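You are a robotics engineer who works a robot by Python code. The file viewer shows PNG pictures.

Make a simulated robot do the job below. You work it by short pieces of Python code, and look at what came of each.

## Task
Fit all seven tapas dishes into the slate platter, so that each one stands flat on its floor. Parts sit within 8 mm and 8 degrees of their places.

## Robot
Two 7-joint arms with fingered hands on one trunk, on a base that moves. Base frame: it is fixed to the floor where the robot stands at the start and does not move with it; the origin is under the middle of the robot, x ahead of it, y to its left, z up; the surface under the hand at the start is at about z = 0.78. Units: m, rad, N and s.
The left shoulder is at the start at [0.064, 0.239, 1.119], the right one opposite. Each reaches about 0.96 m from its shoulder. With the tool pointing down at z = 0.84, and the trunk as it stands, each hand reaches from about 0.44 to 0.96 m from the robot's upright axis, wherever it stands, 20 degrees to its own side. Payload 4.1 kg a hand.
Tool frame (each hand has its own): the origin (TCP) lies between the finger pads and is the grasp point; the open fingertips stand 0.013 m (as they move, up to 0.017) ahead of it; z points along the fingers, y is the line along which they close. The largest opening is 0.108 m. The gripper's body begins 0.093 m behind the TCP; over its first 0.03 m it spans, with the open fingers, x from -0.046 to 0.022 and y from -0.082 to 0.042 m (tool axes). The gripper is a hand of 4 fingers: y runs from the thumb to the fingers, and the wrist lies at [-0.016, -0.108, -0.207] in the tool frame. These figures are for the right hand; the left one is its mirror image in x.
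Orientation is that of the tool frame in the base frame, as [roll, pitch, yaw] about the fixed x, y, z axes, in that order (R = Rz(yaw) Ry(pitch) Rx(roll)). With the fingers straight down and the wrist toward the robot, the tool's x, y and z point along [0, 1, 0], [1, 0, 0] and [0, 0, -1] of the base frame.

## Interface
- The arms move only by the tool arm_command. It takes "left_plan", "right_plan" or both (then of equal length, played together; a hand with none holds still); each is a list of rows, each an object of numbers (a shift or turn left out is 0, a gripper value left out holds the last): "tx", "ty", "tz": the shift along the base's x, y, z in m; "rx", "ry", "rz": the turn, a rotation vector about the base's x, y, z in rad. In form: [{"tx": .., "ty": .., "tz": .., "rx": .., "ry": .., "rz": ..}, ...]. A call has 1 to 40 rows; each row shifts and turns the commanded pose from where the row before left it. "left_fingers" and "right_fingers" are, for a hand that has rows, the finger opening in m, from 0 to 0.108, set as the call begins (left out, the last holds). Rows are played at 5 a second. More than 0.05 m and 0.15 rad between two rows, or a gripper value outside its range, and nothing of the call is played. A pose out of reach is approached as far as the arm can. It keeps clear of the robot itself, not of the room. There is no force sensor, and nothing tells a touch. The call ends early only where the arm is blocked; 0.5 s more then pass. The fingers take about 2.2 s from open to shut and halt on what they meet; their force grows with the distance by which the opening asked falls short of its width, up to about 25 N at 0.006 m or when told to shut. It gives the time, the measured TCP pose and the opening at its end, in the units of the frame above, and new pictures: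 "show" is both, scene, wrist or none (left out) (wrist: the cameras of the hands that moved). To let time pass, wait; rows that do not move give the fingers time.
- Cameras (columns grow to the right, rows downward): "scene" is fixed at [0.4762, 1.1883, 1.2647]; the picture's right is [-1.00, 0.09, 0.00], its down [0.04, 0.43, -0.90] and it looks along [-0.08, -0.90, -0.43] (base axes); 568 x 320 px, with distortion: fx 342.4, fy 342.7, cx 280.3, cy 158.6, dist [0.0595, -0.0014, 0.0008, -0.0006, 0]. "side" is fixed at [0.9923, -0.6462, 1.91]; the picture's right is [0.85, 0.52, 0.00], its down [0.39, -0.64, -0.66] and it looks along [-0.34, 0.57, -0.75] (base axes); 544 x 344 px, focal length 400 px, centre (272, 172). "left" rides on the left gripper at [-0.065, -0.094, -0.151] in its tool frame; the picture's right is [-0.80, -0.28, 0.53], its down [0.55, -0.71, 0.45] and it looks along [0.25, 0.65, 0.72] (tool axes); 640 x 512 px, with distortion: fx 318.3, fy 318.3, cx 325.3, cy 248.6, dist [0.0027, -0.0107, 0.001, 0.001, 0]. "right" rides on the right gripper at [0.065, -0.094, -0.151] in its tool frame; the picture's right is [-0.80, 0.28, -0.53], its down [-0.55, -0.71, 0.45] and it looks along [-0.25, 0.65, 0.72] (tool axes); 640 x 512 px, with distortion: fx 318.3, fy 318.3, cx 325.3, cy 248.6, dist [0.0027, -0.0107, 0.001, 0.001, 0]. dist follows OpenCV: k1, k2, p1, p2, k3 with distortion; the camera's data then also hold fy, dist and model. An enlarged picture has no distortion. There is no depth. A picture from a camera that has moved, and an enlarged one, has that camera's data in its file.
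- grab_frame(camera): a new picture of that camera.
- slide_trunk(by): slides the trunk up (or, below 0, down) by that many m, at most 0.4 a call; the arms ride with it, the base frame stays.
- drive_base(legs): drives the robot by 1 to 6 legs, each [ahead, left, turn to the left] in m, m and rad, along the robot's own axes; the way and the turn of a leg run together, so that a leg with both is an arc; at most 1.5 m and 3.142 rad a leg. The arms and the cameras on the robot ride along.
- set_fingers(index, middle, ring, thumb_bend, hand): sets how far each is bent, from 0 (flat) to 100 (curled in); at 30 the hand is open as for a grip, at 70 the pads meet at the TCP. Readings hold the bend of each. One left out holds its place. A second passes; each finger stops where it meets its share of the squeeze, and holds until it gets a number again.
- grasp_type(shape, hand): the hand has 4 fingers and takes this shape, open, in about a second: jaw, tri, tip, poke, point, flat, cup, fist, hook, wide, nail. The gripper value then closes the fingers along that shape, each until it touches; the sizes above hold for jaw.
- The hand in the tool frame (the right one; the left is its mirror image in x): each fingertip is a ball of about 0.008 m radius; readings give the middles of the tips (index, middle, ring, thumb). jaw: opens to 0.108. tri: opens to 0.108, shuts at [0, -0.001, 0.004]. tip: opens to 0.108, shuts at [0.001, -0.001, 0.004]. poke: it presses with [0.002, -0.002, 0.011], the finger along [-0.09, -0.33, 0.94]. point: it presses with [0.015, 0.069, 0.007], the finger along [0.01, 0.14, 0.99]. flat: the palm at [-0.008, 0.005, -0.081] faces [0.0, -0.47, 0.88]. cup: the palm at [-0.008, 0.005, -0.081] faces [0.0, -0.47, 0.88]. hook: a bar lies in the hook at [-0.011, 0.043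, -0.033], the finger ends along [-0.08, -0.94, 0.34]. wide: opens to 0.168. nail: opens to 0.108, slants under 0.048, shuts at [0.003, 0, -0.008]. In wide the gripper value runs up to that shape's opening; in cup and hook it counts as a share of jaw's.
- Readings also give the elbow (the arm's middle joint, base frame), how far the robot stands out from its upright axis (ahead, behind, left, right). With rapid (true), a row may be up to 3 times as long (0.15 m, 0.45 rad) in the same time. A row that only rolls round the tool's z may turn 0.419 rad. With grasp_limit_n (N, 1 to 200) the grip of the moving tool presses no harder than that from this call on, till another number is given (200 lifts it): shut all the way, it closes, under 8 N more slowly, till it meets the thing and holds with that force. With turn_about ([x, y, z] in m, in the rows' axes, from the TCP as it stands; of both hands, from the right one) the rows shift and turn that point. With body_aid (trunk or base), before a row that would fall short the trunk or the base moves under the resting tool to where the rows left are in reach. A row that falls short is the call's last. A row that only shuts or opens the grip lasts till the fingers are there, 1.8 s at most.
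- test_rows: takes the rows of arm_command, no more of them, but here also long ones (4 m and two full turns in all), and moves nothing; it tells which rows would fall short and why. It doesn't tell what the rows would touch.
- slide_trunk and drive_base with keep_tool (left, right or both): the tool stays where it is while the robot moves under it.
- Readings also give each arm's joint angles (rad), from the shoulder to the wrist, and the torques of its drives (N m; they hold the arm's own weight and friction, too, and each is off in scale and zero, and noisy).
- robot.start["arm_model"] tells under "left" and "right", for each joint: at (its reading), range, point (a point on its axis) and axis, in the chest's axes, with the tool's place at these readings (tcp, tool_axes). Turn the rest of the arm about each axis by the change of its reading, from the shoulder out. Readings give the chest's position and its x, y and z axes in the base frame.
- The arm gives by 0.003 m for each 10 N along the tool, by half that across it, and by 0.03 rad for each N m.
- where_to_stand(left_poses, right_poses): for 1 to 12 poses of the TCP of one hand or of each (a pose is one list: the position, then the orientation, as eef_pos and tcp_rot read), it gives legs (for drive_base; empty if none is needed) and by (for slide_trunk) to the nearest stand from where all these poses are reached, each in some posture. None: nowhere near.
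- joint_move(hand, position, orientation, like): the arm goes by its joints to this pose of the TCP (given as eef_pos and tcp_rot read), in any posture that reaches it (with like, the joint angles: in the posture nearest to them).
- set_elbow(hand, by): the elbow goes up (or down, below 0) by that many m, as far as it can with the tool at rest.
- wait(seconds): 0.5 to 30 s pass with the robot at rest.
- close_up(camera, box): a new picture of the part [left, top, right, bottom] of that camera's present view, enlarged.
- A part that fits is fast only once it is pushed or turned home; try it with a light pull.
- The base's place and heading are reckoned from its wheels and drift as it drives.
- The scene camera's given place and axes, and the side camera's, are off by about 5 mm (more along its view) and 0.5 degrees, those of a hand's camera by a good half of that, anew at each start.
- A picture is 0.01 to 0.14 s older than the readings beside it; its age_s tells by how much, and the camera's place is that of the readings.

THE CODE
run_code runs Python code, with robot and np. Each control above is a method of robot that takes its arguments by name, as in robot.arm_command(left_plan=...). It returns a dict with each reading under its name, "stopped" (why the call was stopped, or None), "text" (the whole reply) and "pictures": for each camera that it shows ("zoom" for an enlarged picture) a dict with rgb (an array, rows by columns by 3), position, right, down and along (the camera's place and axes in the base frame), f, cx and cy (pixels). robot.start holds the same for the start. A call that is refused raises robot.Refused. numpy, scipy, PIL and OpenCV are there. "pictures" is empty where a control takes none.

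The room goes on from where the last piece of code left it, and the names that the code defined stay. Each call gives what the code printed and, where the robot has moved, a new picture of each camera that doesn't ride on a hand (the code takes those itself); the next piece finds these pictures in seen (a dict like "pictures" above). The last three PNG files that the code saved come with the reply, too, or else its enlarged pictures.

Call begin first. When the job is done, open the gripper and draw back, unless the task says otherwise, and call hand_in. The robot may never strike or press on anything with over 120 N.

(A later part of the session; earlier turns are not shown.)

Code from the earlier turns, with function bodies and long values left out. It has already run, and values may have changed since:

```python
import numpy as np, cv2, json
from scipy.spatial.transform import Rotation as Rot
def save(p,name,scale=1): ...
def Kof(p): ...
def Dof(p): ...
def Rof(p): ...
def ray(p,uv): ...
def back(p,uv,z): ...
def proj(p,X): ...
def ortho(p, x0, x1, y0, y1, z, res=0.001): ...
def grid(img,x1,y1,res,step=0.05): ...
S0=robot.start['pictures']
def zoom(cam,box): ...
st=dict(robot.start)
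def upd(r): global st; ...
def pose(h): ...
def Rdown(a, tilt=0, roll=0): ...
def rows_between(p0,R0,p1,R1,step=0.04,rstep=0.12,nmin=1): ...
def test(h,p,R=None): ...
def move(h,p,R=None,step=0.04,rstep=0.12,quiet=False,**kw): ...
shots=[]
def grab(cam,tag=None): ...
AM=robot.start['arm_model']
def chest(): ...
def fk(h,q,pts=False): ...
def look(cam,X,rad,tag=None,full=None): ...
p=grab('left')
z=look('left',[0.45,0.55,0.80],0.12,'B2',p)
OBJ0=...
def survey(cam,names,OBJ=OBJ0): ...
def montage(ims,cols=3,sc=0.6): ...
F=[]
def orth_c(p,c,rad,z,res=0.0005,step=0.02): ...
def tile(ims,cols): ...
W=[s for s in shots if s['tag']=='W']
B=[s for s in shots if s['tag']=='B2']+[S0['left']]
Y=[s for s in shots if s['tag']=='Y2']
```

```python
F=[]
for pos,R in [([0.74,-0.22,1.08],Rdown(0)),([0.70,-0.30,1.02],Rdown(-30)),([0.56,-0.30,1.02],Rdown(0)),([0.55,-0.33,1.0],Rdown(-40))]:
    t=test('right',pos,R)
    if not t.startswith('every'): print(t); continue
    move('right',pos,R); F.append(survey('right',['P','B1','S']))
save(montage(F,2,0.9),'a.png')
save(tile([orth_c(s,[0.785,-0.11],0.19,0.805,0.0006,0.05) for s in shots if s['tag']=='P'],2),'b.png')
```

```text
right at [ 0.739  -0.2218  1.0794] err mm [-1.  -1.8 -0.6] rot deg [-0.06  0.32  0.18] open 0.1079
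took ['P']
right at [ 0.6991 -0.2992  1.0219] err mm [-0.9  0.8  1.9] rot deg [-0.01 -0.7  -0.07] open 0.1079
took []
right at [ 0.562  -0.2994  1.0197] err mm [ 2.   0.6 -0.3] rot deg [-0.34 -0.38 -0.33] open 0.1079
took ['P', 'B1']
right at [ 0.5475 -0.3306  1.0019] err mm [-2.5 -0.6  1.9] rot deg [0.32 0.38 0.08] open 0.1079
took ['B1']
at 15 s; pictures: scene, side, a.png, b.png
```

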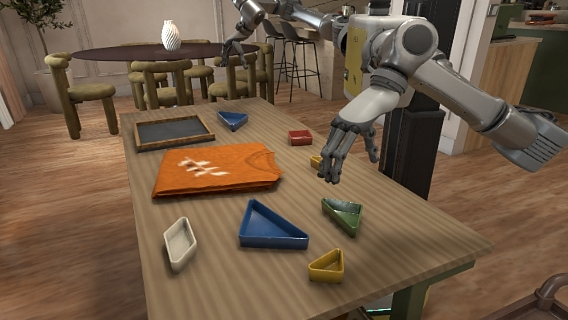

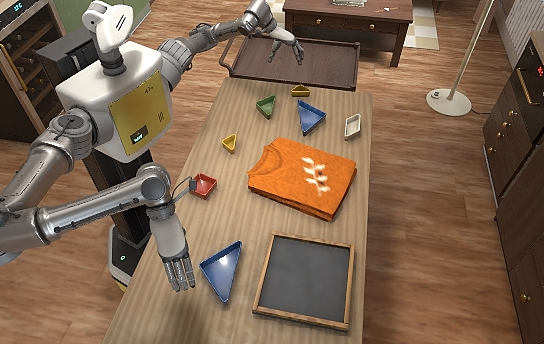

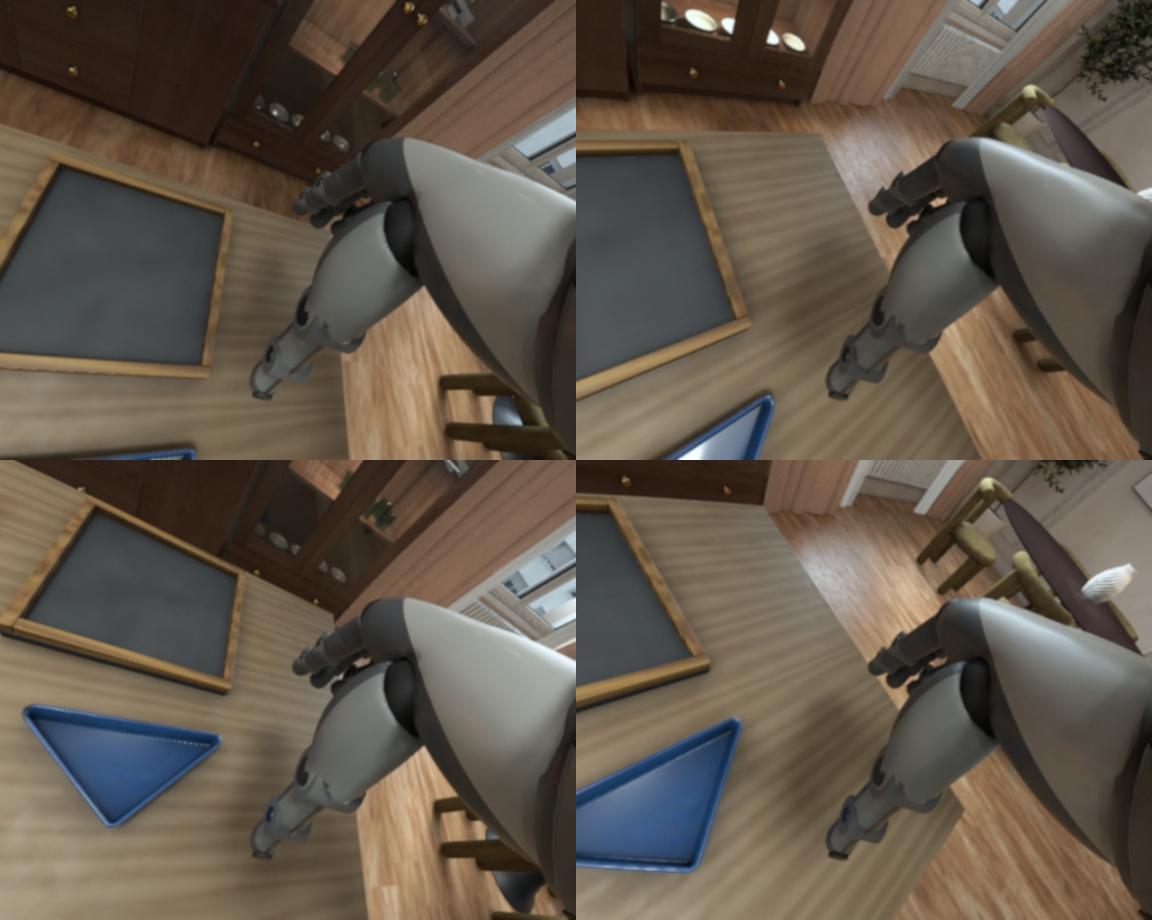

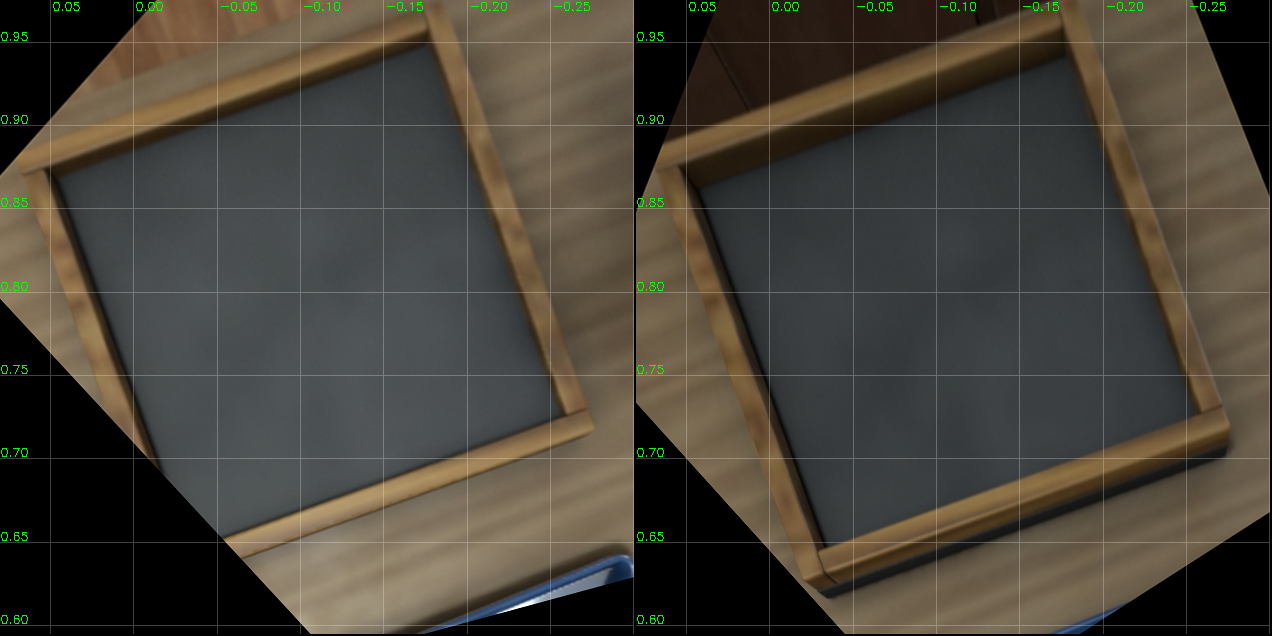

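```python
move('right',[0.45,-0.50,1.03],Rdown(-30))
OBJ0['P']=([0.80,-0.105],0.2)
F=[]
for pos,R in [([0.38,0.50,1.02],Rdown(20)),([0.52,0.25,1.05],Rdown(0)),([0.62,0.03,1.05],Rdown(-10)),([0.76,0.0,1.08],Rdown(-10)),([0.72,-0.08,1.08],Rdown(-50)),([0.70,-0.03,1.06],Rdown(15))]:
    t=test('left',pos,R)
    if not t.startswith('every'): print(t); continue
    move('left',pos,R); F.append(survey('left',['P','B1','S','Y1','B2','G']))
save(montage(F,3,0.7),'a.png')
save(tile([orth_c(s,[0.80,-0.105],0.19,0.807,0.0006,0.05) for s in shots if s['tag']=='P' and s['cam']=='left'],2),'b.png')
```

```text
right at [ 0.4469 -0.5022  1.0296] err mm [-3.1 -2.2 -0.4] rot deg [-0.05 -0.21  0.16] open 0.1079
left at [0.3797 0.5046 1.0199] err mm [-0.3  4.6 -0.1] rot deg [-0.36  0.15  0.01] open 0.1077
took ['B2']
left hand would fall short: row 1, 2, 3 (row 1: joint 1, 4 at its end (1 is at the shoulder); short by 0.038 m and 0.035 rad; another posture of the arm reaches the last pose; with body_aid the robot looks for a place from which the rows are in reach)
left fingertips at the last pose, as now bent (base frame): [[0.581, 0.239, 1.046], [0.582, 0.258, 1.046], [0.582, 0.276, 1.05], [0.459, 0.255, 1.048]]
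left hand would fall short: row 1, 2, 3, 4, 5, 14 (row 1: joint 1, 4 at its end (1 is at the shoulder); short by 0.039 m and 0.035 rad; another posture of the arm reaches the last pose; with body_aid the robot looks for a place from which the rows are in reach)
left fingertips at the last pose, as now bent (base frame): [[0.679, 0.008, 1.047], [0.684, 0.027, 1.047], [0.687, 0.044, 1.051], [0.562, 0.045, 1.048]]
left hand would fall short: row 1, 12, 13, 14, 15, 16 (row 1: joint 1, 4 at its end (1 is at the shoulder); short by 0.041 m and 0.035 rad; another posture of the arm reaches the last pose; with body_aid the robot looks for a place from which the rows are in reach)
left fingertips at the last pose, as now bent (base frame): [[0.819, -0.021, 1.076], [0.824, -0.003, 1.077], [0.827, 0.015, 1.081], [0.702, 0.016, 1.078]]
left hand would fall short: row 1, 2, 3, 13, 14, 15, 16, 17 (row 1: joint 1, 4 at its end (1 is at the shoulder); short by 0.041 m and 0.07 rad; another posture of the arm reaches the last pose; with body_aid the robot looks for a place from which the rows are in reach)
left fingertips at the last pose, as now bent (base frame): [[0.752, -0.135, 1.075], [0.768, -0.124, 1.075], [0.781, -0.112, 1.079], [0.686, -0.031, 1.077]]
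left hand would fall short: row 1, 2, 3, 4, 13, 14, 15, 16 (row 1: joint 1, 4 at its end (1 is at the shoulder); short by 0.04 m and 0.0 rad; another posture of the arm reaches the last pose; with body_aid the robot looks for a place from which the rows are in reach)
left fingertips at the last pose, as now bent (base frame): [[0.761, -0.025, 1.056], [0.757, -0.006, 1.056], [0.753, 0.011, 1.06], [0.639, -0.041, 1.057]]
Traceback (most recent call last):
  File "code9", line 10, in <module>
    save(tile([orth_c(s,[0.80,-0.105],0.19,0.807,0.0006,0.05) for s in shots if s['tag']=='P' and s['cam']=='left'],2),'b.png')
         ~~~~^^^^^^^^^^^^^^^^^^^^^^^^^^^^^^^^^^^^^^^^^^^^^^^^^^^^^^^^^^^^^^^^^^^^^^^^^^^^^^^^^^^^^^^^^^^^^^^^^^^^^^^^^
  File "code7", line 5, in tile
    h=max(i.shape[0] for i in ims); w=max(i.shape[1] for i in ims)
ValueError: max() iterable argument is empty
at 19 s; pictures: scene, side, a.png
```

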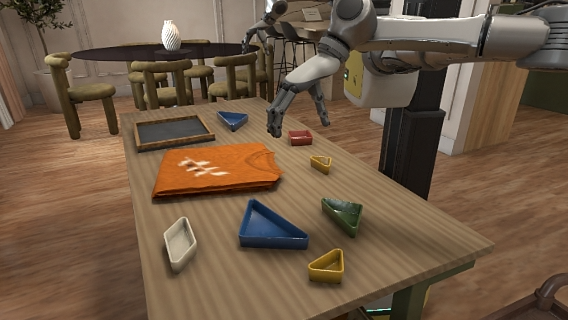

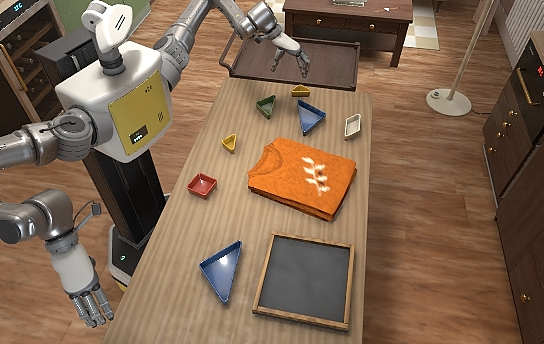

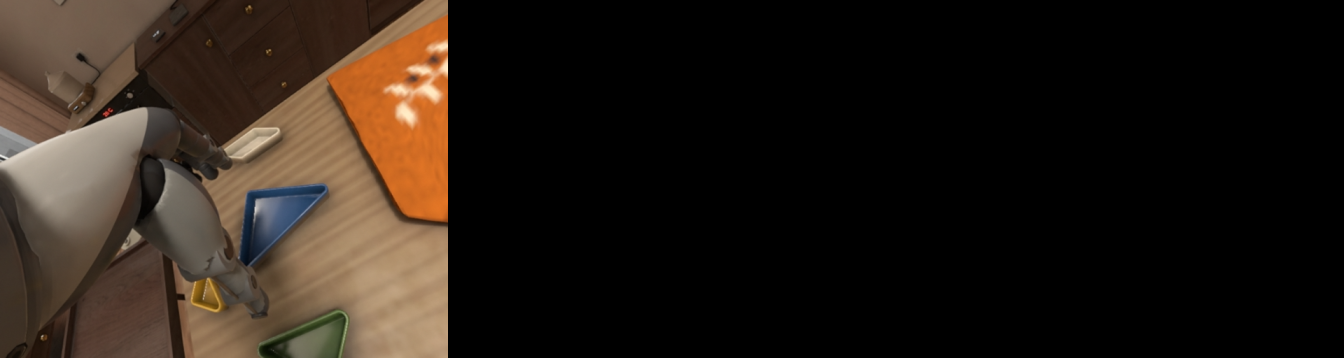

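```python
print(st['left_joint angles'],st['left_elbow'],st['chest position'],st['trunk travel left (down, up)'])
def rotm(a,t):
    x,y,z=a; c=np.cos(t); s=np.sin(t); C=1-c
    return np.array([[c+x*x*C,x*y*C-z*s,x*z*C+y*s],[y*x*C+z*s,c+y*y*C,y*z*C-x*s],[z*x*C-y*s,z*y*C+x*s,c+z*z*C]])
AMN={h:dict(ax=[np.array(a)/np.linalg.norm(a) for a in AM[h]['axis']],pt=np.array(AM[h]['point']),at=np.array(AM[h]['at']),rg=np.array(AM[h]['range']),tcp=np.array(AM[h]['tcp']),R=np.array(AM[h]['tool_axes']).T) for h in AM}
def fk(h,q,pts=False):
    m=AMN[h]; R=np.eye(3); t=np.zeros(3); P=[];A=[]
    for i in range(7):
        a=m['ax'][i]; pt=m['pt'][i]
        P.append(R@pt+t); A.append(R@a)
        Ri=rotm(a,q[i]-m['at'][i]); t=R@(pt-Ri@pt)+t; R=R@Ri
    p=R@m['tcp']+t; Rt=R@m['R']
    return (p,Rt,np.array(P),np.array(A)) if pts else (p,Rt)
def ik(h,p,R,q0,it=60):
    rg=AMN[h]['rg']; q=np.array(q0,float); mid=rg.mean(1); hw=(rg[:,1]-rg[:,0])/2
    for k in range(it):
        pp,RR,P,A=fk(h,q,True)
        e=np.r_[p-pp,0.3*cv2.Rodrigues(R@RR.T)[0].ravel()]
        J=np.vstack([np.cross(A,pp-P).T,0.3*A.T])
        Ji=J.T@np.linalg.inv(J@J.T+1e-4*np.eye(6))
        x=(q-mid)/hw
        g=-x**5*0.3*(k<it-10)
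        dq=Ji@e+(np.eye(7)-Ji@J)@g
        m=np.abs(dq).max()
        if m>0.3: dq*=0.3/m
        q=np.clip(q+dq,rg[:,0],rg[:,1])
        if m<1e-4: break
    pp,RR,P,A=fk(h,q,True)
    err=np.linalg.norm(np.r_[p-pp,0.3*cv2.Rodrigues(R@RR.T)[0].ravel()])
    return q,err,np.min(np.minimum(q-rg[:,0],rg[:,1]-q)),P
for cz in (1.12,1.27,1.42):
  print('chest z',cz)
  for xy in [(0.35,0.3),(0.5,0.24),(0.65,0.24),(0.8,0.24),(0.5,0.0),(0.65,0.0),(0.8,0.0),(0.5,0.5),(0.65,0.5)]:
    p=np.array([xy[0],xy[1],0.82-cz]); s=''
    q00=ik('left',p,Rdown(0),[0.6,0.6,0.5,1.6,1.3,-1.2,0.6],100)[0]
    res={}
    for sg in(1,-1):
        q=q00
        for a in range(0,181,15):
            q,e,m,P=ik('left',p,Rdown(sg*a),q,40); res[sg*a]=(e<0.002 and m>0.08)
    print(xy,''.join(('|' if a==0 else '#') if res[a] else '.' for a in range(-180,181,15)),q00.round(1))
```

```text
[-1.164, 1.499, 1.274, 2.513, 1.253, -1.213, 1.065] [-0.0476, 0.601, 1.1897] [0.0013, 0.0006, 1.1178] [-0.625, 0.315]
chest z 1.12
(0.35, 0.3) ######................... [-0.2  1.4 -0.5  2.5  0.2 -1.3  1.4]
(0.5, 0.24) ###########.....#........ [ 0.7  1.2 -1.1  2.5  0.4 -1.4  1.5]
(0.65, 0.24) ############|######...... [ 0.9  1.  -1.1  2.   0.6 -1.2  1.3]
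(0.8, 0.24) .......#####|######...... [ 1.   0.7 -0.9  1.4  0.7 -1.2  0.8]
(0.5, 0.0) ############|###......... [ 1.3  0.6 -1.6  2.3  0.6 -1.6  2. ]
(0.65, 0.0) .###########|######...... [ 1.3  0.6 -1.4  1.9  0.7 -1.4  1.6]
(0.8, 0.0) .......#####|####........ [ 1.2  0.3 -1.1  1.2  0.7 -1.2  1.2]
(0.5, 0.5) ############|#######..... [-0.2  1.4 -0.1  2.2  0.9 -1.   0.7]
(0.65, 0.5) .....#######|##########.. [ 0.4  1.2 -0.5  1.8  1.  -1.   0.6]
chest z 1.27
(0.35, 0.3) ############|######...... [-0.3  0.9 -0.6  2.4 -0.1 -1.2  1. ]
(0.5, 0.24) ############|######...... [ 0.1  0.7 -0.6  2.2  0.1 -1.3  0.9]
(0.65, 0.24) ############|##########.. [ 0.4  0.6 -0.7  1.7  0.3 -1.2  0.8]
(0.8, 0.24) ........####|#####....... [ 0.8  0.4 -0.6  1.1  0.4 -1.   0.6]
(0.5, 0.0) ############|###......... [ 0.3  0.1 -0.9  1.9 -0.3 -1.6  1. ]
(0.65, 0.0) ...#########|#######..... [ 0.7  0.3 -1.1  1.5  0.2 -1.4  1.2]
(0.8, 0.0) .........###|##.......... [ 1.   0.1 -1.1  0.8  0.5 -1.   1.1]
(0.5, 0.5) ############|############ [-0.1  0.9 -0.1  1.9  0.6 -1.   0.4]
(0.65, 0.5) .......#####|#########... [ 0.3  0.8 -0.3  1.5  0.7 -1.   0.3]
chest z 1.42
(0.35, 0.3) ############|########.... [-0.4  0.5 -0.5  2.  -0.1 -0.8  0.6]
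(0.5, 0.24) ############|########.... [-0.   0.4 -0.6  1.7 -0.1 -1.   0.7]
(0.65, 0.24) ......######|#######..... [ 0.3  0.4 -0.6  1.3  0.1 -0.9  0.7]
(0.8, 0.24) ............|#........... [ 1.   0.2 -1.8  0.3  1.2 -0.3  0.8]
(0.5, 0.0) ############|#####....... [ 0.2  0.2 -1.   1.5 -0.3 -1.2  1.2]
(0.65, 0.0) ......######|####........ [ 0.6  0.1 -1.1  1.1 -0.  -1.   1.3]
(0.8, 0.0) ......................... [ 1.1 -0.1 -2.5  0.3  1.7 -0.3  1.3]
(0.5, 0.5) .###########|############ [-0.1  0.5 -0.   1.5  0.5 -0.8 -0. ]
(0.65, 0.5) ..........##|#######..... [ 0.3  0.5 -0.1  1.   0.6 -0.7 -0.1]
at 19 s; pictures: none, as the robot has not moved
```

```python
upd(robot.slide_trunk(by=0.16)); print(st['left_eef_pos'],st['chest position'])
F=[]
for pos,R in [([0.42,0.55,1.05],Rdown(10)),([0.36,0.35,1.03],Rdown(0)),([0.52,0.2,1.06],Rdown(-10)),([0.62,0.0,1.06],Rdown(-10)),([0.76,0.0,1.10],Rdown(-10)),([0.72,-0.08,1.10],Rdown(-50)),([0.70,-0.03,1.08],Rdown(15))]:
    t=test('left',pos,R)
    if not t.startswith('every'): print(t); continue
    move('left',pos,R); F.append(survey('left',['P','B1','S','Y1','B2','G']))
save(montage(F,3,0.7),'a.png')
PL=[s for s in shots if s['tag']=='P' and s['cam']=='left']
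if PL: save(tile([orth_c(s,[0.80,-0.105],0.19,0.807,0.0007,0.05) for s in PL],3),'b.png')
print(st['left_joint angles'])
```

```text
[0.381, 0.5049, 1.1797] [0.0009, 0.0003, 1.2786]
left at [0.4185 0.5504 1.0505] err mm [-1.5  0.4  0.5] rot deg [-0.04 -0.1  -0.19] open 0.1077
took ['B2']
left hand would fall short: row 3, 4, 5, 6 (row 3: joint 1, 4 at its end (1 is at the shoulder); short by 0.011 m and 0.0 rad; another posture of the arm reaches the last pose; with body_aid the robot looks for a place from which the rows are in reach)
left fingertips at the last pose, as now bent (base frame): [[0.421, 0.341, 1.026], [0.422, 0.36, 1.026], [0.422, 0.378, 1.03], [0.299, 0.357, 1.028]]
left at [0.5217 0.2008 1.0584] err mm [ 1.7  0.8 -1.6] rot deg [ 0.37  0.43 -0.07] open 0.1077
took ['P']
left hand would fall short: row 1, 2, 3, 4, 5, 6 (row 1: joint 1, 2 at its end (1 is at the shoulder); short by 0.021 m and 0.0 rad; another posture of the arm reaches the last pose; with body_aid the robot looks for a place from which the rows are in reach)
left fingertips at the last pose, as now bent (base frame): [[0.678, -0.02, 1.058], [0.682, -0.001, 1.058], [0.685, 0.017, 1.062], [0.56, 0.017, 1.06]]
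left hand would fall short: row 1, 2, 3, 4, 5, 6, 7, 8 (row 1: joint 1, 2 at its end (1 is at the shoulder); short by 0.018 m and 0.0 rad; another posture of the arm reaches the last pose; with body_aid the robot looks for a place from which the rows are in reach)
left fingertips at the last pose, as now bent (base frame): [[0.818, -0.02, 1.098], [0.822, -0.001, 1.098], [0.825, 0.017, 1.102], [0.7, 0.017, 1.1]]
left hand would fall short: row 1, 2, 3, 4, 5, 6, 7, 8, 9 (row 1: joint 1, 2 at its end (1 is at the shoulder); short by 0.015 m and 0.035 rad; another posture of the arm reaches the last pose; with body_aid the robot looks for a place from which the rows are in reach)
left fingertips at the last pose, as now bent (base frame): [[0.751, -0.133, 1.098], [0.766, -0.121, 1.098], [0.78, -0.11, 1.102], [0.685, -0.029, 1.099]]
left hand would fall short: row 1, 2, 3, 4, 5, 6, 7, 8 (row 1: joint 1, 2 at its end (1 is at the shoulder); short by 0.021 m and 0.035 rad; another posture of the arm reaches the last pose; with body_aid the robot looks for a place from which the rows are in reach)
left fingertips at the last pose, as now bent (base frame): [[0.761, -0.023, 1.078], [0.757, -0.005, 1.078], [0.752, 0.013, 1.082], [0.639, -0.04, 1.08]]
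[-1.047, 2.564, 0.695, 2.377, 0.564, -0.712, 1.923]
at 27 s; pictures: scene, side, a.png, b.png
```

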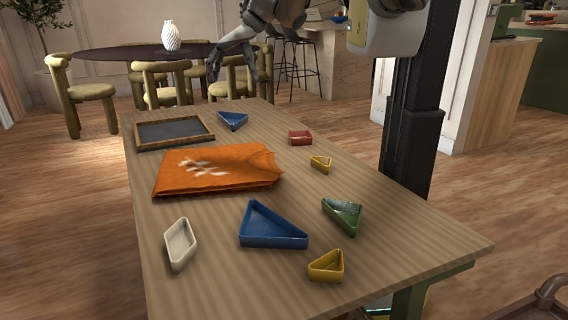

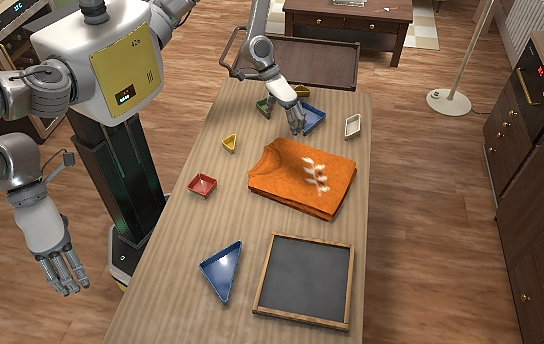

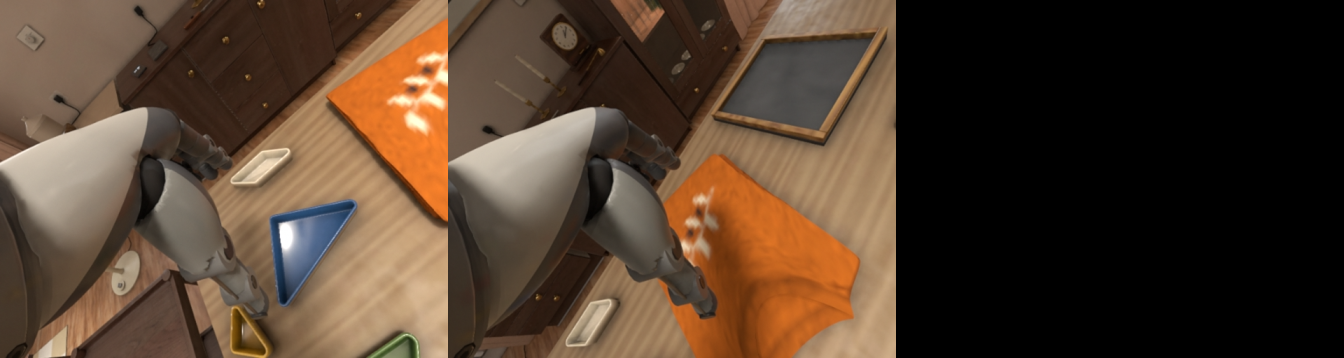

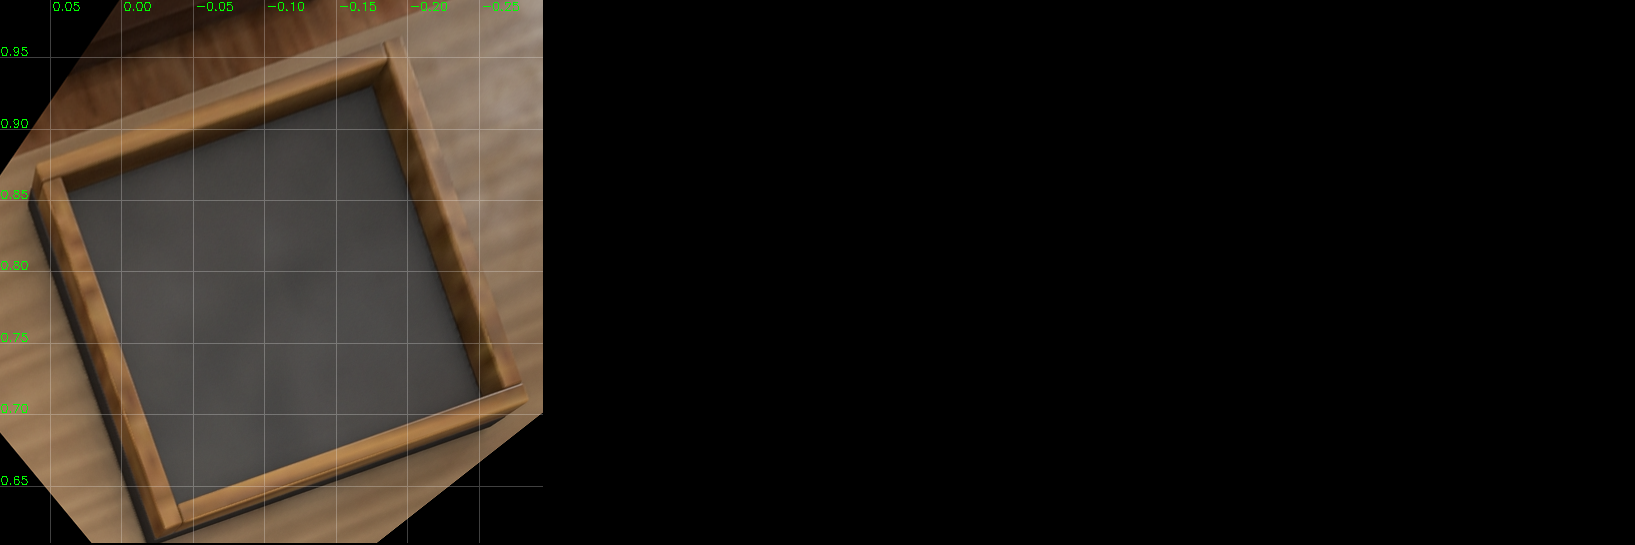

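```python
print(st['left_elbow'])
r=upd(robot.set_elbow(hand='left',by=-0.3)); print(r['text'])
c,Rc=chest(); p,R=pose('left')
q,e,m,P=ik('left',Rc.T@(p-c),Rc.T@R,[0.6,0.6,-0.6,1.9,0.3,-1.2,0.9],100); print(q.round(2),e,m,P[3]+c)
```

```text
[0.2881, 0.4727, 1.4785]
clock: 27.2
left_eef_pos: [0.5228, 0.2021, 1.0595]
left_tcp_rot: [-3.133, -0.005, 1.395]
left_opening: 0.1077
left_shape: jaw
left_bend: [30.0, 30.0, 30.0, 30.0]
left_fingertips: [[-0.0086, 0.0609, 0.0037], [0.0102, 0.0631, 0.0047], [0.0276, 0.0616, 0.0002], [0.0066, -0.0615, 0.0019]]
left_joint angles: [-1.134, 2.52, 0.813, 2.384, 0.62, -0.773, 1.833]
left_joint torques: [15.03, -1.49, 6.3, -1.4, -0.97, -0.17, 0.05]
left_elbow: [0.2873, 0.4886, 1.4583]
left hand out of reach, approached as far as the arm can: row 1
right_eef_pos: [0.4487, -0.5026, 1.1897]
right_tcp_rot: [3.137, 0.002, 1.047]
right_opening: 0.1079
right_shape: jaw
right_bend: [30.0, 30.0, 30.0, 30.0]
right_fingertips: [[0.009, 0.061, 0.0038], [-0.0104, 0.0626, 0.0035], [-0.0278, 0.063, 0.0004], [-0.0072, -0.0608, 0.0024]]
right_joint angles: [1.25, 2.1, -1.166, 2.098, -1.703, 1.108, -2.164]
right_joint torques: [6.87, 7.25, 7.53, -2.82, 0.16, -0.56, 0.06]
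right_elbow: [0.0374, -0.5878, 1.4348]
trunk travel left (down, up): [-0.785, 0.155]
robot x, y, heading: [0.0004, 0.0024, -0.002]
stands out: [0.606, 0.289, 0.568, 0.666]
chest position: [0.0039, -0.0002, 1.2781]
chest axes: [[1.0, 0.0, -0.0025], [0.0, 1.0, 0.0003], [0.0025, -0.0003, 1.0]]
[ 1.05  1.29 -1.21  2.51  0.74 -1.3   1.41] 5.975000567250267e-10 0.0005367915508727172 [0.29933849 0.55525049 1.27771422]
at 27 s; pictures: scene, side
```

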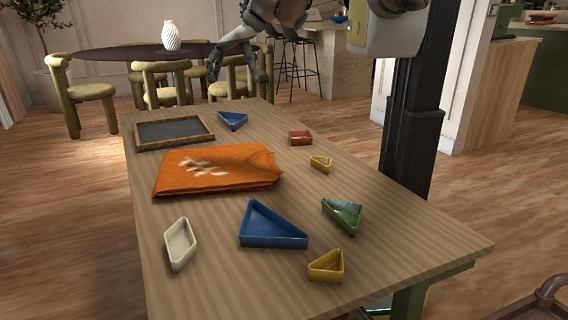

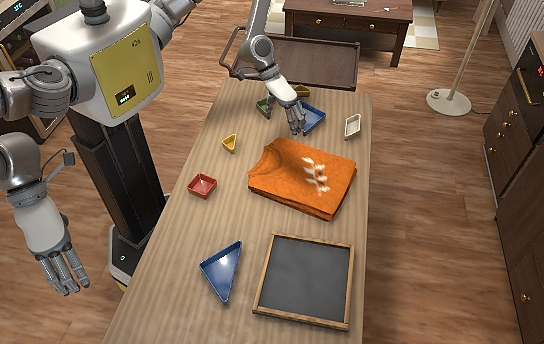

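```python
def eul(R): return [float(x) for x in Rot.from_matrix(R).as_euler('xyz')]
def solve(h,p,R,q0=[0.6,0.6,-0.6,1.7,0.3,-1.2,0.9]):
    c,Rc=chest(); return ik(h,Rc.T@(np.array(p)-c),Rc.T@R,q0,100)
pt=[0.68,0.22,1.08]; Rt=Rdown(-10)
q,e,m,P=solve('left',pt,Rt); print(q.round(2),e,m)
q0=np.array(st['left_joint angles']); c,Rc=chest()
for s in np.linspace(0,1,6): print((Rc@fk('left',q0+(q-q0)*s)[0]+c).round(2))
r=upd(robot.joint_move(hand='left',position=pt,orientation=eul(Rt),like=[float(x) for x in q])); print(st['left_joint angles'],st['left_eef_pos'],st['left_elbow'])
```

```text
[ 1.16  1.13 -1.16  2.01  0.94 -1.15  1.08] 3.555157145222784e-08 0.5004399093841161
[0.52 0.2  1.06]
[0.57 0.39 1.16]
[0.56 0.51 1.18]
[0.58 0.51 1.13]
[0.64 0.39 1.08]
[0.68 0.22 1.08]
[1.148, 1.126, -1.133, 2.021, 0.937, -1.175, 1.073] [0.6801, 0.2189, 1.0803] [0.3524, 0.5163, 1.2707]
at 32 s; pictures: scene, side
```

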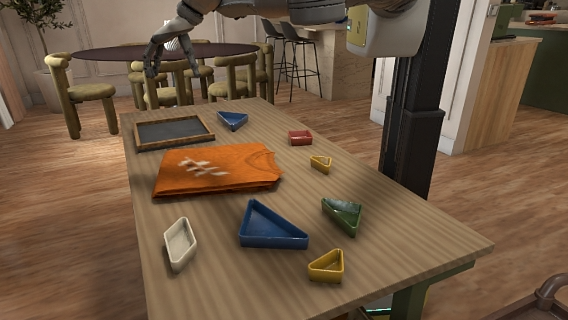

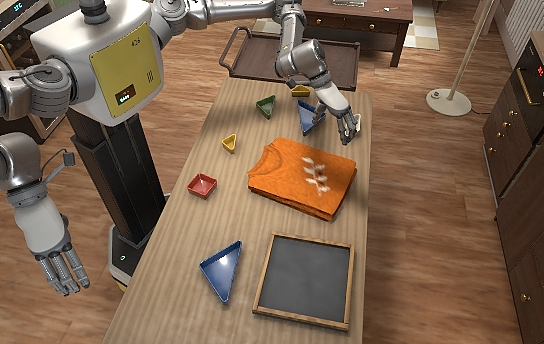

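```python
F=[]
for pos,R in [([0.74,0.04,1.06],Rdown(-10)),([0.72,-0.08,1.08],Rdown(-50)),([0.72,-0.03,1.08],Rdown(10)),([0.62,0.0,1.04],Rdown(-10)),([0.56,-0.13,1.02],Rdown(-20))]:
    t=test('left',pos,R)
    if not t.startswith('every'): print(t); continue
    move('left',pos,R); F.append(survey('left',['P','B1','S','Y1','B2','G'])); print(st['left_joint angles'])
save(montage(F,3,0.7),'a.png')
PL=[s for s in shots if s['tag']=='P' and s['cam']=='left']
if PL: save(tile([orth_c(s,[0.80,-0.105],0.19,0.807,0.0007,0.05) for s in PL],3),'b.png')
```

```text
left at [0.7408 0.0414 1.058 ] err mm [ 0.8  1.4 -2. ] rot deg [ 0.04 -0.1  -0.13] open 0.1077
took ['P']
[1.309, 0.668, -1.234, 1.682, 0.848, -1.262, 1.182]
left at [ 0.7183 -0.0808  1.0807] err mm [-1.7 -0.8  0.7] rot deg [0.19 0.09 0.11] open 0.1077
took ['P']
[1.421, 0.527, -1.227, 1.531, 1.215, -0.995, 0.478]
left at [ 0.7201 -0.0287  1.0813] err mm [0.1 1.3 1.3] rot deg [ 0.16 -0.24  0.32] open 0.1077
took ['P', 'Y1']
[1.421, 0.473, -1.269, 1.62, 0.827, -1.571, 1.597]
left at [ 0.6209 -0.0031  1.0405] err mm [ 0.9 -3.1  0.5] rot deg [-0.06 -0.32 -0.13] open 0.1077
took ['P', 'S']
[1.265, 0.663, -1.304, 2.047, 0.714, -1.463, 1.491]
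left at [ 0.5585 -0.1295  1.0188] err mm [-1.5  0.5 -1.2] rot deg [0.07 0.19 0.07] open 0.1077
took ['P', 'B1']
[1.316, 0.393, -1.377, 1.977, 0.674, -1.485, 1.522]
at 40 s; pictures: scene, side, a.png, b.png
```

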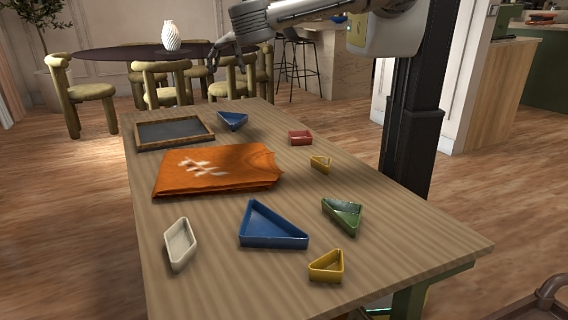

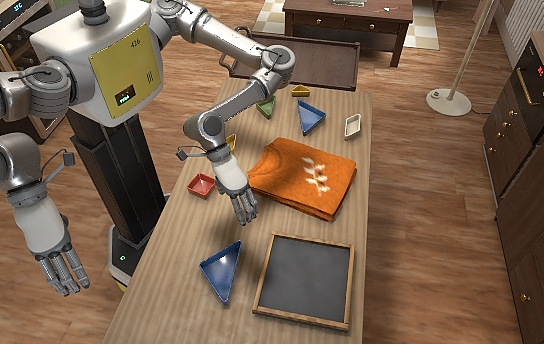

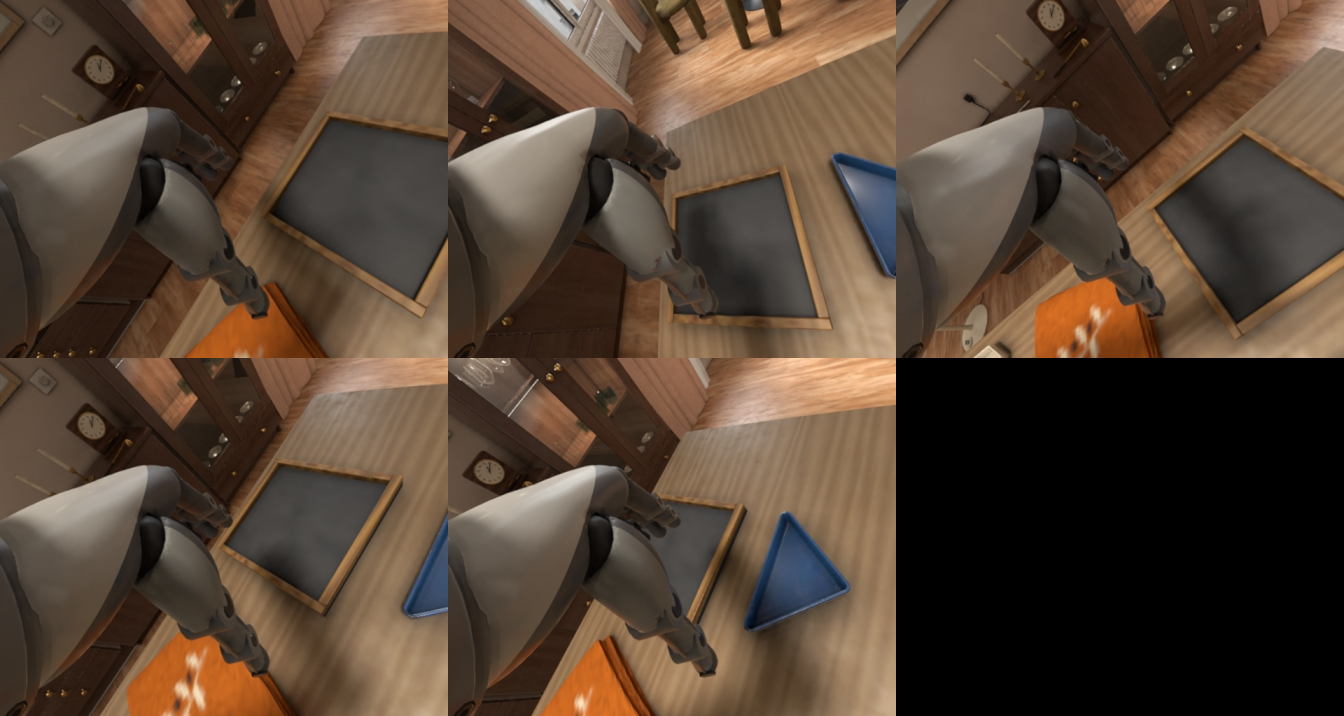

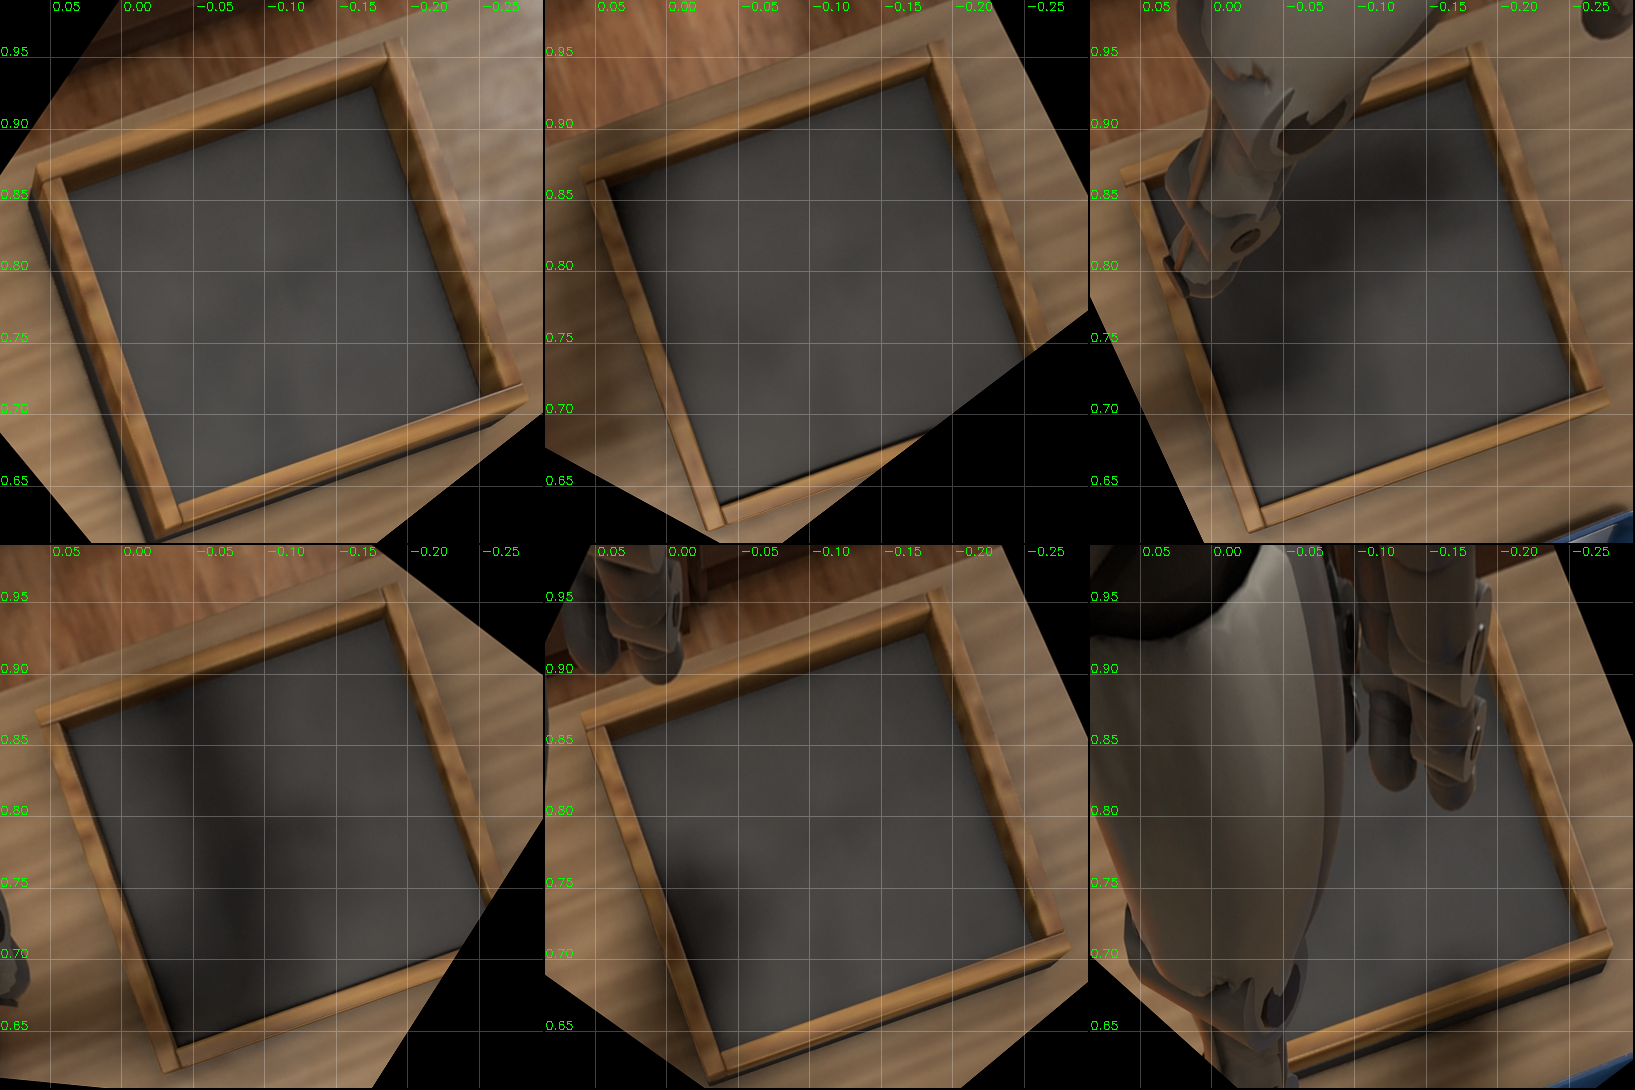

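```python
from scipy.optimize import least_squares
from scipy.ndimage import map_coordinates, gaussian_filter, gaussian_filter1d
KIND={'B1':'L','B2':'L','G':'M','Y1':'s','Y2':'s','S':'Q','W':'W'}
def ideal(kind,u):
    if kind in 'LMs':
        L={'L':4,'M':2*2**.5,'s':2}[kind]*u; h=L/2
        return np.array([[h/3,-L/2],[h/3,L/2],[-2*h/3,0]])
    if kind=='Q':
        a=u*2**.5/2; return np.array([[a,-a],[a,a],[-a,a],[-a,-a]])
    return u*np.array([[0.5,-0.5],[0.5,1.5],[-0.5,0.5],[-0.5,-1.5]])
def normals(V):
    E=np.roll(V,-1,0)-V; E=E/np.linalg.norm(E,axis=1)[:,None]; return np.c_[E[:,1],-E[:,0]]
def shrink(V,d):
    N=normals(V); Np=np.roll(N,1,0)
    return V-d*(N+Np)/(1+(N*Np).sum(1))[:,None]
NS={'L':16,'M':12,'s':8,'Q':9,'W':9}
def outline(kind,G,inset=0.):
    V=shrink(ideal(kind,G['u']),G['g']+G['rc']); N=normals(V); n=len(V); P=[];NN=[]
    for i in range(n):
        t=(np.arange(NS[kind])+0.5)/NS[kind]
        P.append(V[i]+t[:,None]*(V[(i+1)%n]-V[i])); NN.append(np.tile(N[i],(len(t),1)))
        a0=np.arctan2(N[i,1],N[i,0]); a1=np.arctan2(N[(i+1)%n,1],N[(i+1)%n,0]); da=(a1-a0)%(2*np.pi)
        a=a0+da*(np.arange(4)+0.5)/4
        P.append(np.tile(V[(i+1)%n],(4,1))); NN.append(np.c_[np.cos(a),np.sin(a)])
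    P=np.vstack(P); NN=np.vstack(NN)
    return P+NN*(G['rc']-inset),NN
def Rz(a): return rotm([0,0,1.],a)
def dish_edges(kind,G,t,R,C):
    # t: centre of the rim's top plane, R: dish axes, C: camera centre. gives occluding points, tangents, side(+1 outer)
    r=G['r']; P,N=outline(kind,G,r)
    X=np.c_[P,np.full(len(P),-r)]@R.T+t; N3=np.c_[N,0*N[:,0]]@R.T; T=np.c_[-N[:,1],N[:,0],0*N[:,0]]@R.T
    v=X-C; m=np.cross(v,T); m/=np.linalg.norm(m,axis=1)[:,None]; m*=np.sign((m*N3).sum(1))[:,None]
    return X,T,m,(v*N3).sum(1)/np.linalg.norm(v,axis=1)
def plat_edges(G,ps):
    # kinds: 0 inner top,1 inner bottom,2 outer top
    X=[];T=[];N=[];K=[]; L=G['Lp']/2; s=np.linspace(-0.9,0.9,20)
    for k in range(4):
        R=Rz(ps[2]+k*np.pi/2); Lk=L+(G['dL'] if k%2 else -G['dL'])/2
        for kind,(d,z) in enumerate([(Lk,G['zt']),(Lk,G['zf']),(Lk+G['w'],G['zt'])]):
            X.append(np.c_[np.full(20,d),s*L,np.full(20,z)]@R.T+[ps[0],ps[1],0]); T.append(np.tile(R[:,1],(20,1))); N.append(np.tile(R[:,0],(20,1))); K+= [kind]*20
    return np.vstack(X),np.vstack(T),np.vstack(N),np.array(K)
CAL={'left':np.zeros(6),'right':np.zeros(6),'side':np.zeros(6),'scene':np.zeros(6)}
def campose(s,cal=None,d=None):
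    cal=CAL[s['cam']] if cal is None else cal
    if '_R' not in s: s['_R']=Rof(s)
    R=s['_R']; 
    if d is not None: cal=cal+d
    return s['position']+R.T@cal[:3],cv2.Rodrigues(np.array(cal[3:],float))[0].T@R
def cor(s,d=None):
    C,R=campose(s,None,d); o={k:v for k,v in s.items() if k!='_R'}; o.update(position=C,right=R[0],down=R[1],along=R[2]); return o
def pj(s,C,R,X):
    c=(X-C)@R.T; xn=c[:,0]/c[:,2]; yn=c[:,1]/c[:,2]
    if 'dist' in s:
        D=s['dist']; r2=xn*xn+yn*yn; f=1+D[0]*r2+D[1]*r2*r2
        xn,yn=xn*f+2*D[2]*xn*yn+D[3]*(r2+2*xn*xn), yn*f+D[2]*(r2+2*yn*yn)+2*D[3]*xn*yn
    return np.c_[s['f']*xn+s['cx'],s.get('fy',s['f'])*yn+s['cy']]
MASK={}
def mkmask(poly):
    m=np.zeros((512,640),np.uint8); cv2.fillPoly(m,[np.array(poly,np.int32)],1); return cv2.dilate(m,np.ones((9,9),np.uint8))
MASK['open']=mkmask([(0,225),(110,180),(210,150),(255,160),(305,195),(337,228),(320,255),(300,265),(335,345),(340,370),(388,425),(385,455),(358,460),(315,435),(300,402),(265,400),(195,335),(60,470),(50,512),(0,512)])
def hidden(s,uv):
    if s['cam'] not in('left','right'): return np.zeros(len(uv),bool)
    x=(uv[:,0]-s['cx'])/s['f']*318.3; y=(uv[:,1]-s['cy'])/s['f']*318.3+248.6
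    x=(x if s['cam']=='left' else -x)+325.3
    ok=(x>=0)&(x<639)&(y>=0)&(y<511); M=MASK[s.get('mask','open')]
    return ~ok|(M[np.clip(y,0,511).astype(int),np.clip(x,0,639).astype(int)]>0)
def feat(s):
    if '_F' not in s:
        im=gaussian_filter(s['rgb'].astype(np.float32),(0.8,0.8,0)); l=np.log(im+12)
        s['_F']=np.dstack([l.mean(2)*0.7,(l[...,0]-l[...,2])*1.3,(l[...,1]-(l[...,0]+l[...,2])/2)*2.0]).astype(np.float32)
    return s['_F']
def search(s,C,R,X,T,win,thr=0.012):
    uv=pj(s,C,R,X); t=pj(s,C,R,X+T*1e-3)-uv; t/=np.linalg.norm(t,axis=1)[:,None]; n=np.c_[t[:,1],-t[:,0]]
    ppm=s['f']/((X-C)@R[2]); wpx=max(2.5,float(np.median(ppm))*win)
    o=np.arange(-np.ceil(wpx)-2,np.ceil(wpx)+2.01,0.5); Fm=feat(s); H,W=Fm.shape[:2]; prof=0
    for k in(-2,0,2):
        Q=uv[:,None]+n[:,None]*o[None,:,None]+t[:,None]*k
        prof=prof+cv2.remap(Fm,Q[...,0].astype(np.float32),Q[...,1].astype(np.float32),cv2.INTER_LINEAR,borderMode=cv2.BORDER_REPLICATE)/3
    g=np.linalg.norm(gaussian_filter1d(prof,1.2,axis=1,order=1),axis=2)*2
    gw=g*np.exp(-0.5*(o/wpx)**2)[None]
    pk=np.zeros_like(g,bool); pk[:,1:-1]=(g[:,1:-1]>=g[:,:-2])&(g[:,1:-1]>g[:,2:]); pk[:,np.abs(o)>wpx]=False
    j=np.argmax(gw*pk,1); i=np.arange(len(j)); j2=np.clip(j,1,len(o)-2)
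    a,b,c=g[i,j2-1],g[i,j2],g[i,j2+1]; off=o[j2]+0.25*(a-c)/np.minimum(a-2*b+c,-1e-9)
    e=uv+n*off[:,None]
    ok=pk[i,j]&(b>thr)&(uv[:,0]>wpx)&(uv[:,0]<W-wpx)&(uv[:,1]>wpx)&(uv[:,1]<H-wpx)&~hidden(s,uv)
    return e,n,ppm,ok
def model_pts(name,G,ps,C,sel=None):
    if name=='P':
        X,T,N,K=plat_edges(G,ps); v=X-C; c=(v*N).sum(1)/np.linalg.norm(v,axis=1)
        if sel is None: sel=np.where(((K==0)&(c<-0.05))|((K==1)&(c>0.1))|((K==2)&(c>0.15)))[0]
        return X[sel],T[sel],sel
    if len(ps)==3: t=np.array([ps[0],ps[1],G['zr']]); R=Rz(ps[2])
    elif len(ps)==4: t=np.array([ps[0],ps[1],ps[3]]); R=Rz(ps[2])
    else: t=np.array([ps[0],ps[1],ps[3]]); R=Rz(ps[2])@cv2.Rodrigues(np.array([ps[4],ps[5],0.]))[0]
    X,T,m,c=dish_edges(KIND[name],G,t,R,C)
    if sel is None:
        io=np.where(c>-0.02)[0]; ii=np.where(c<0.0)[0]; sel=(np.r_[io,ii],np.r_[np.ones(len(io)),-np.ones(len(ii))])
    i,sg=sel
    return X[i]+m[i]*sg[:,None]*G['r'],T[i],sel
def observe(s,name,G,ps,win,d=None,cal=None):
    C,R=campose(s,cal,d); X,T,sel=model_pts(name,G,ps,C)
    e,n,ppm,ok=search(s,C,R,X,T,win)
    sel=sel[ok] if name=='P' else (sel[0][ok],sel[1][ok])
    return dict(sel=sel,e=e[ok],n=n[ok],ppm=ppm[ok])
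def resid(s,name,G,ps,ob,d=None,cal=None):
    if len(ob['e'])==0: return np.zeros(0)
    C,R=campose(s,cal,d); X,T,_=model_pts(name,G,ps,C,ob['sel'])
    return ((pj(s,C,R,X)-ob['e'])*ob['n']).sum(1)/ob['ppm']*1000
def fit1(s,name,ps,wins=(0.006,0.004,0.0025,0.0015,0.001),prior=None):
    ss=s if isinstance(s,list) else [s]
    ps=np.array(ps,float); p0=ps.copy()
    for w in wins:
        obs=[observe(x,name,G,ps,w) for x in ss]
        f=lambda p: np.concatenate([resid(x,name,G,p,o) for x,o in zip(ss,obs)]+[(p-p0)/(np.array(prior) if prior is not None else 1.)])
        ps=least_squares(f,ps,loss='cauchy',f_scale=max(0.3,w*200),x_scale=np.array([1,1,15,1,15,15][:len(ps)])*1e-3).x
    r=f(ps)[:-len(ps)]
    return ps,len(r),float(np.median(np.abs(r))) if len(r) else 9
def overlay(s,items,d=None,sc=1):
    im=cv2.resize(s['rgb'],None,fx=sc,fy=sc,interpolation=cv2.INTER_CUBIC) if sc!=1 else s['rgb'].copy(); C,R=campose(s,None,d)
    for name,ps in items:
        X,T,_=model_pts(name,G,ps,C)
        for q in (pj(s,C,R,X)+0.5)*sc-0.5:
            if np.abs(q).max()<5000: cv2.circle(im,(int(round(q[0]*8)),int(round(q[1]*8))),10,(255,0,255),-1,cv2.LINE_AA,3)
    return im
G=dict(u=0.06,g=0.002,rc=0.008,r=0.002,zr=0.814,Lp=0.244,dL=0.,w=0.014,zt=0.807,zf=0.79)
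D=np.radians
PS={'W':[0.639,0.582,D(20)],'B2':[0.457,0.547,D(216)],'Y2':[0.344,0.686,D(-57)],'G':[0.265,0.51,D(23)],'B1':[0.56,-0.215,D(23)],'P':[0.79,-0.112,D(20)]}
use=[s for s in shots if s['cam']=='left' and s['tag'] in PS]
save(montage([overlay(s,[(s['tag'],PS[s['tag']])]) for s in use],5,0.55),'a.png'); print([(i,s['tag']) for i,s in enumerate(use)])
```

```text
[(0, 'W'), (1, 'W'), (2, 'B2'), (3, 'W'), (4, 'Y2'), (5, 'W'), (6, 'Y2'), (7, 'W'), (8, 'B2'), (9, 'Y2'), (10, 'G'), (11, 'B2'), (12, 'B2'), (13, 'P'), (14, 'P'), (15, 'P'), (16, 'P'), (17, 'P'), (18, 'P'), (19, 'B1')]
at 40 s; pictures: a.png
```

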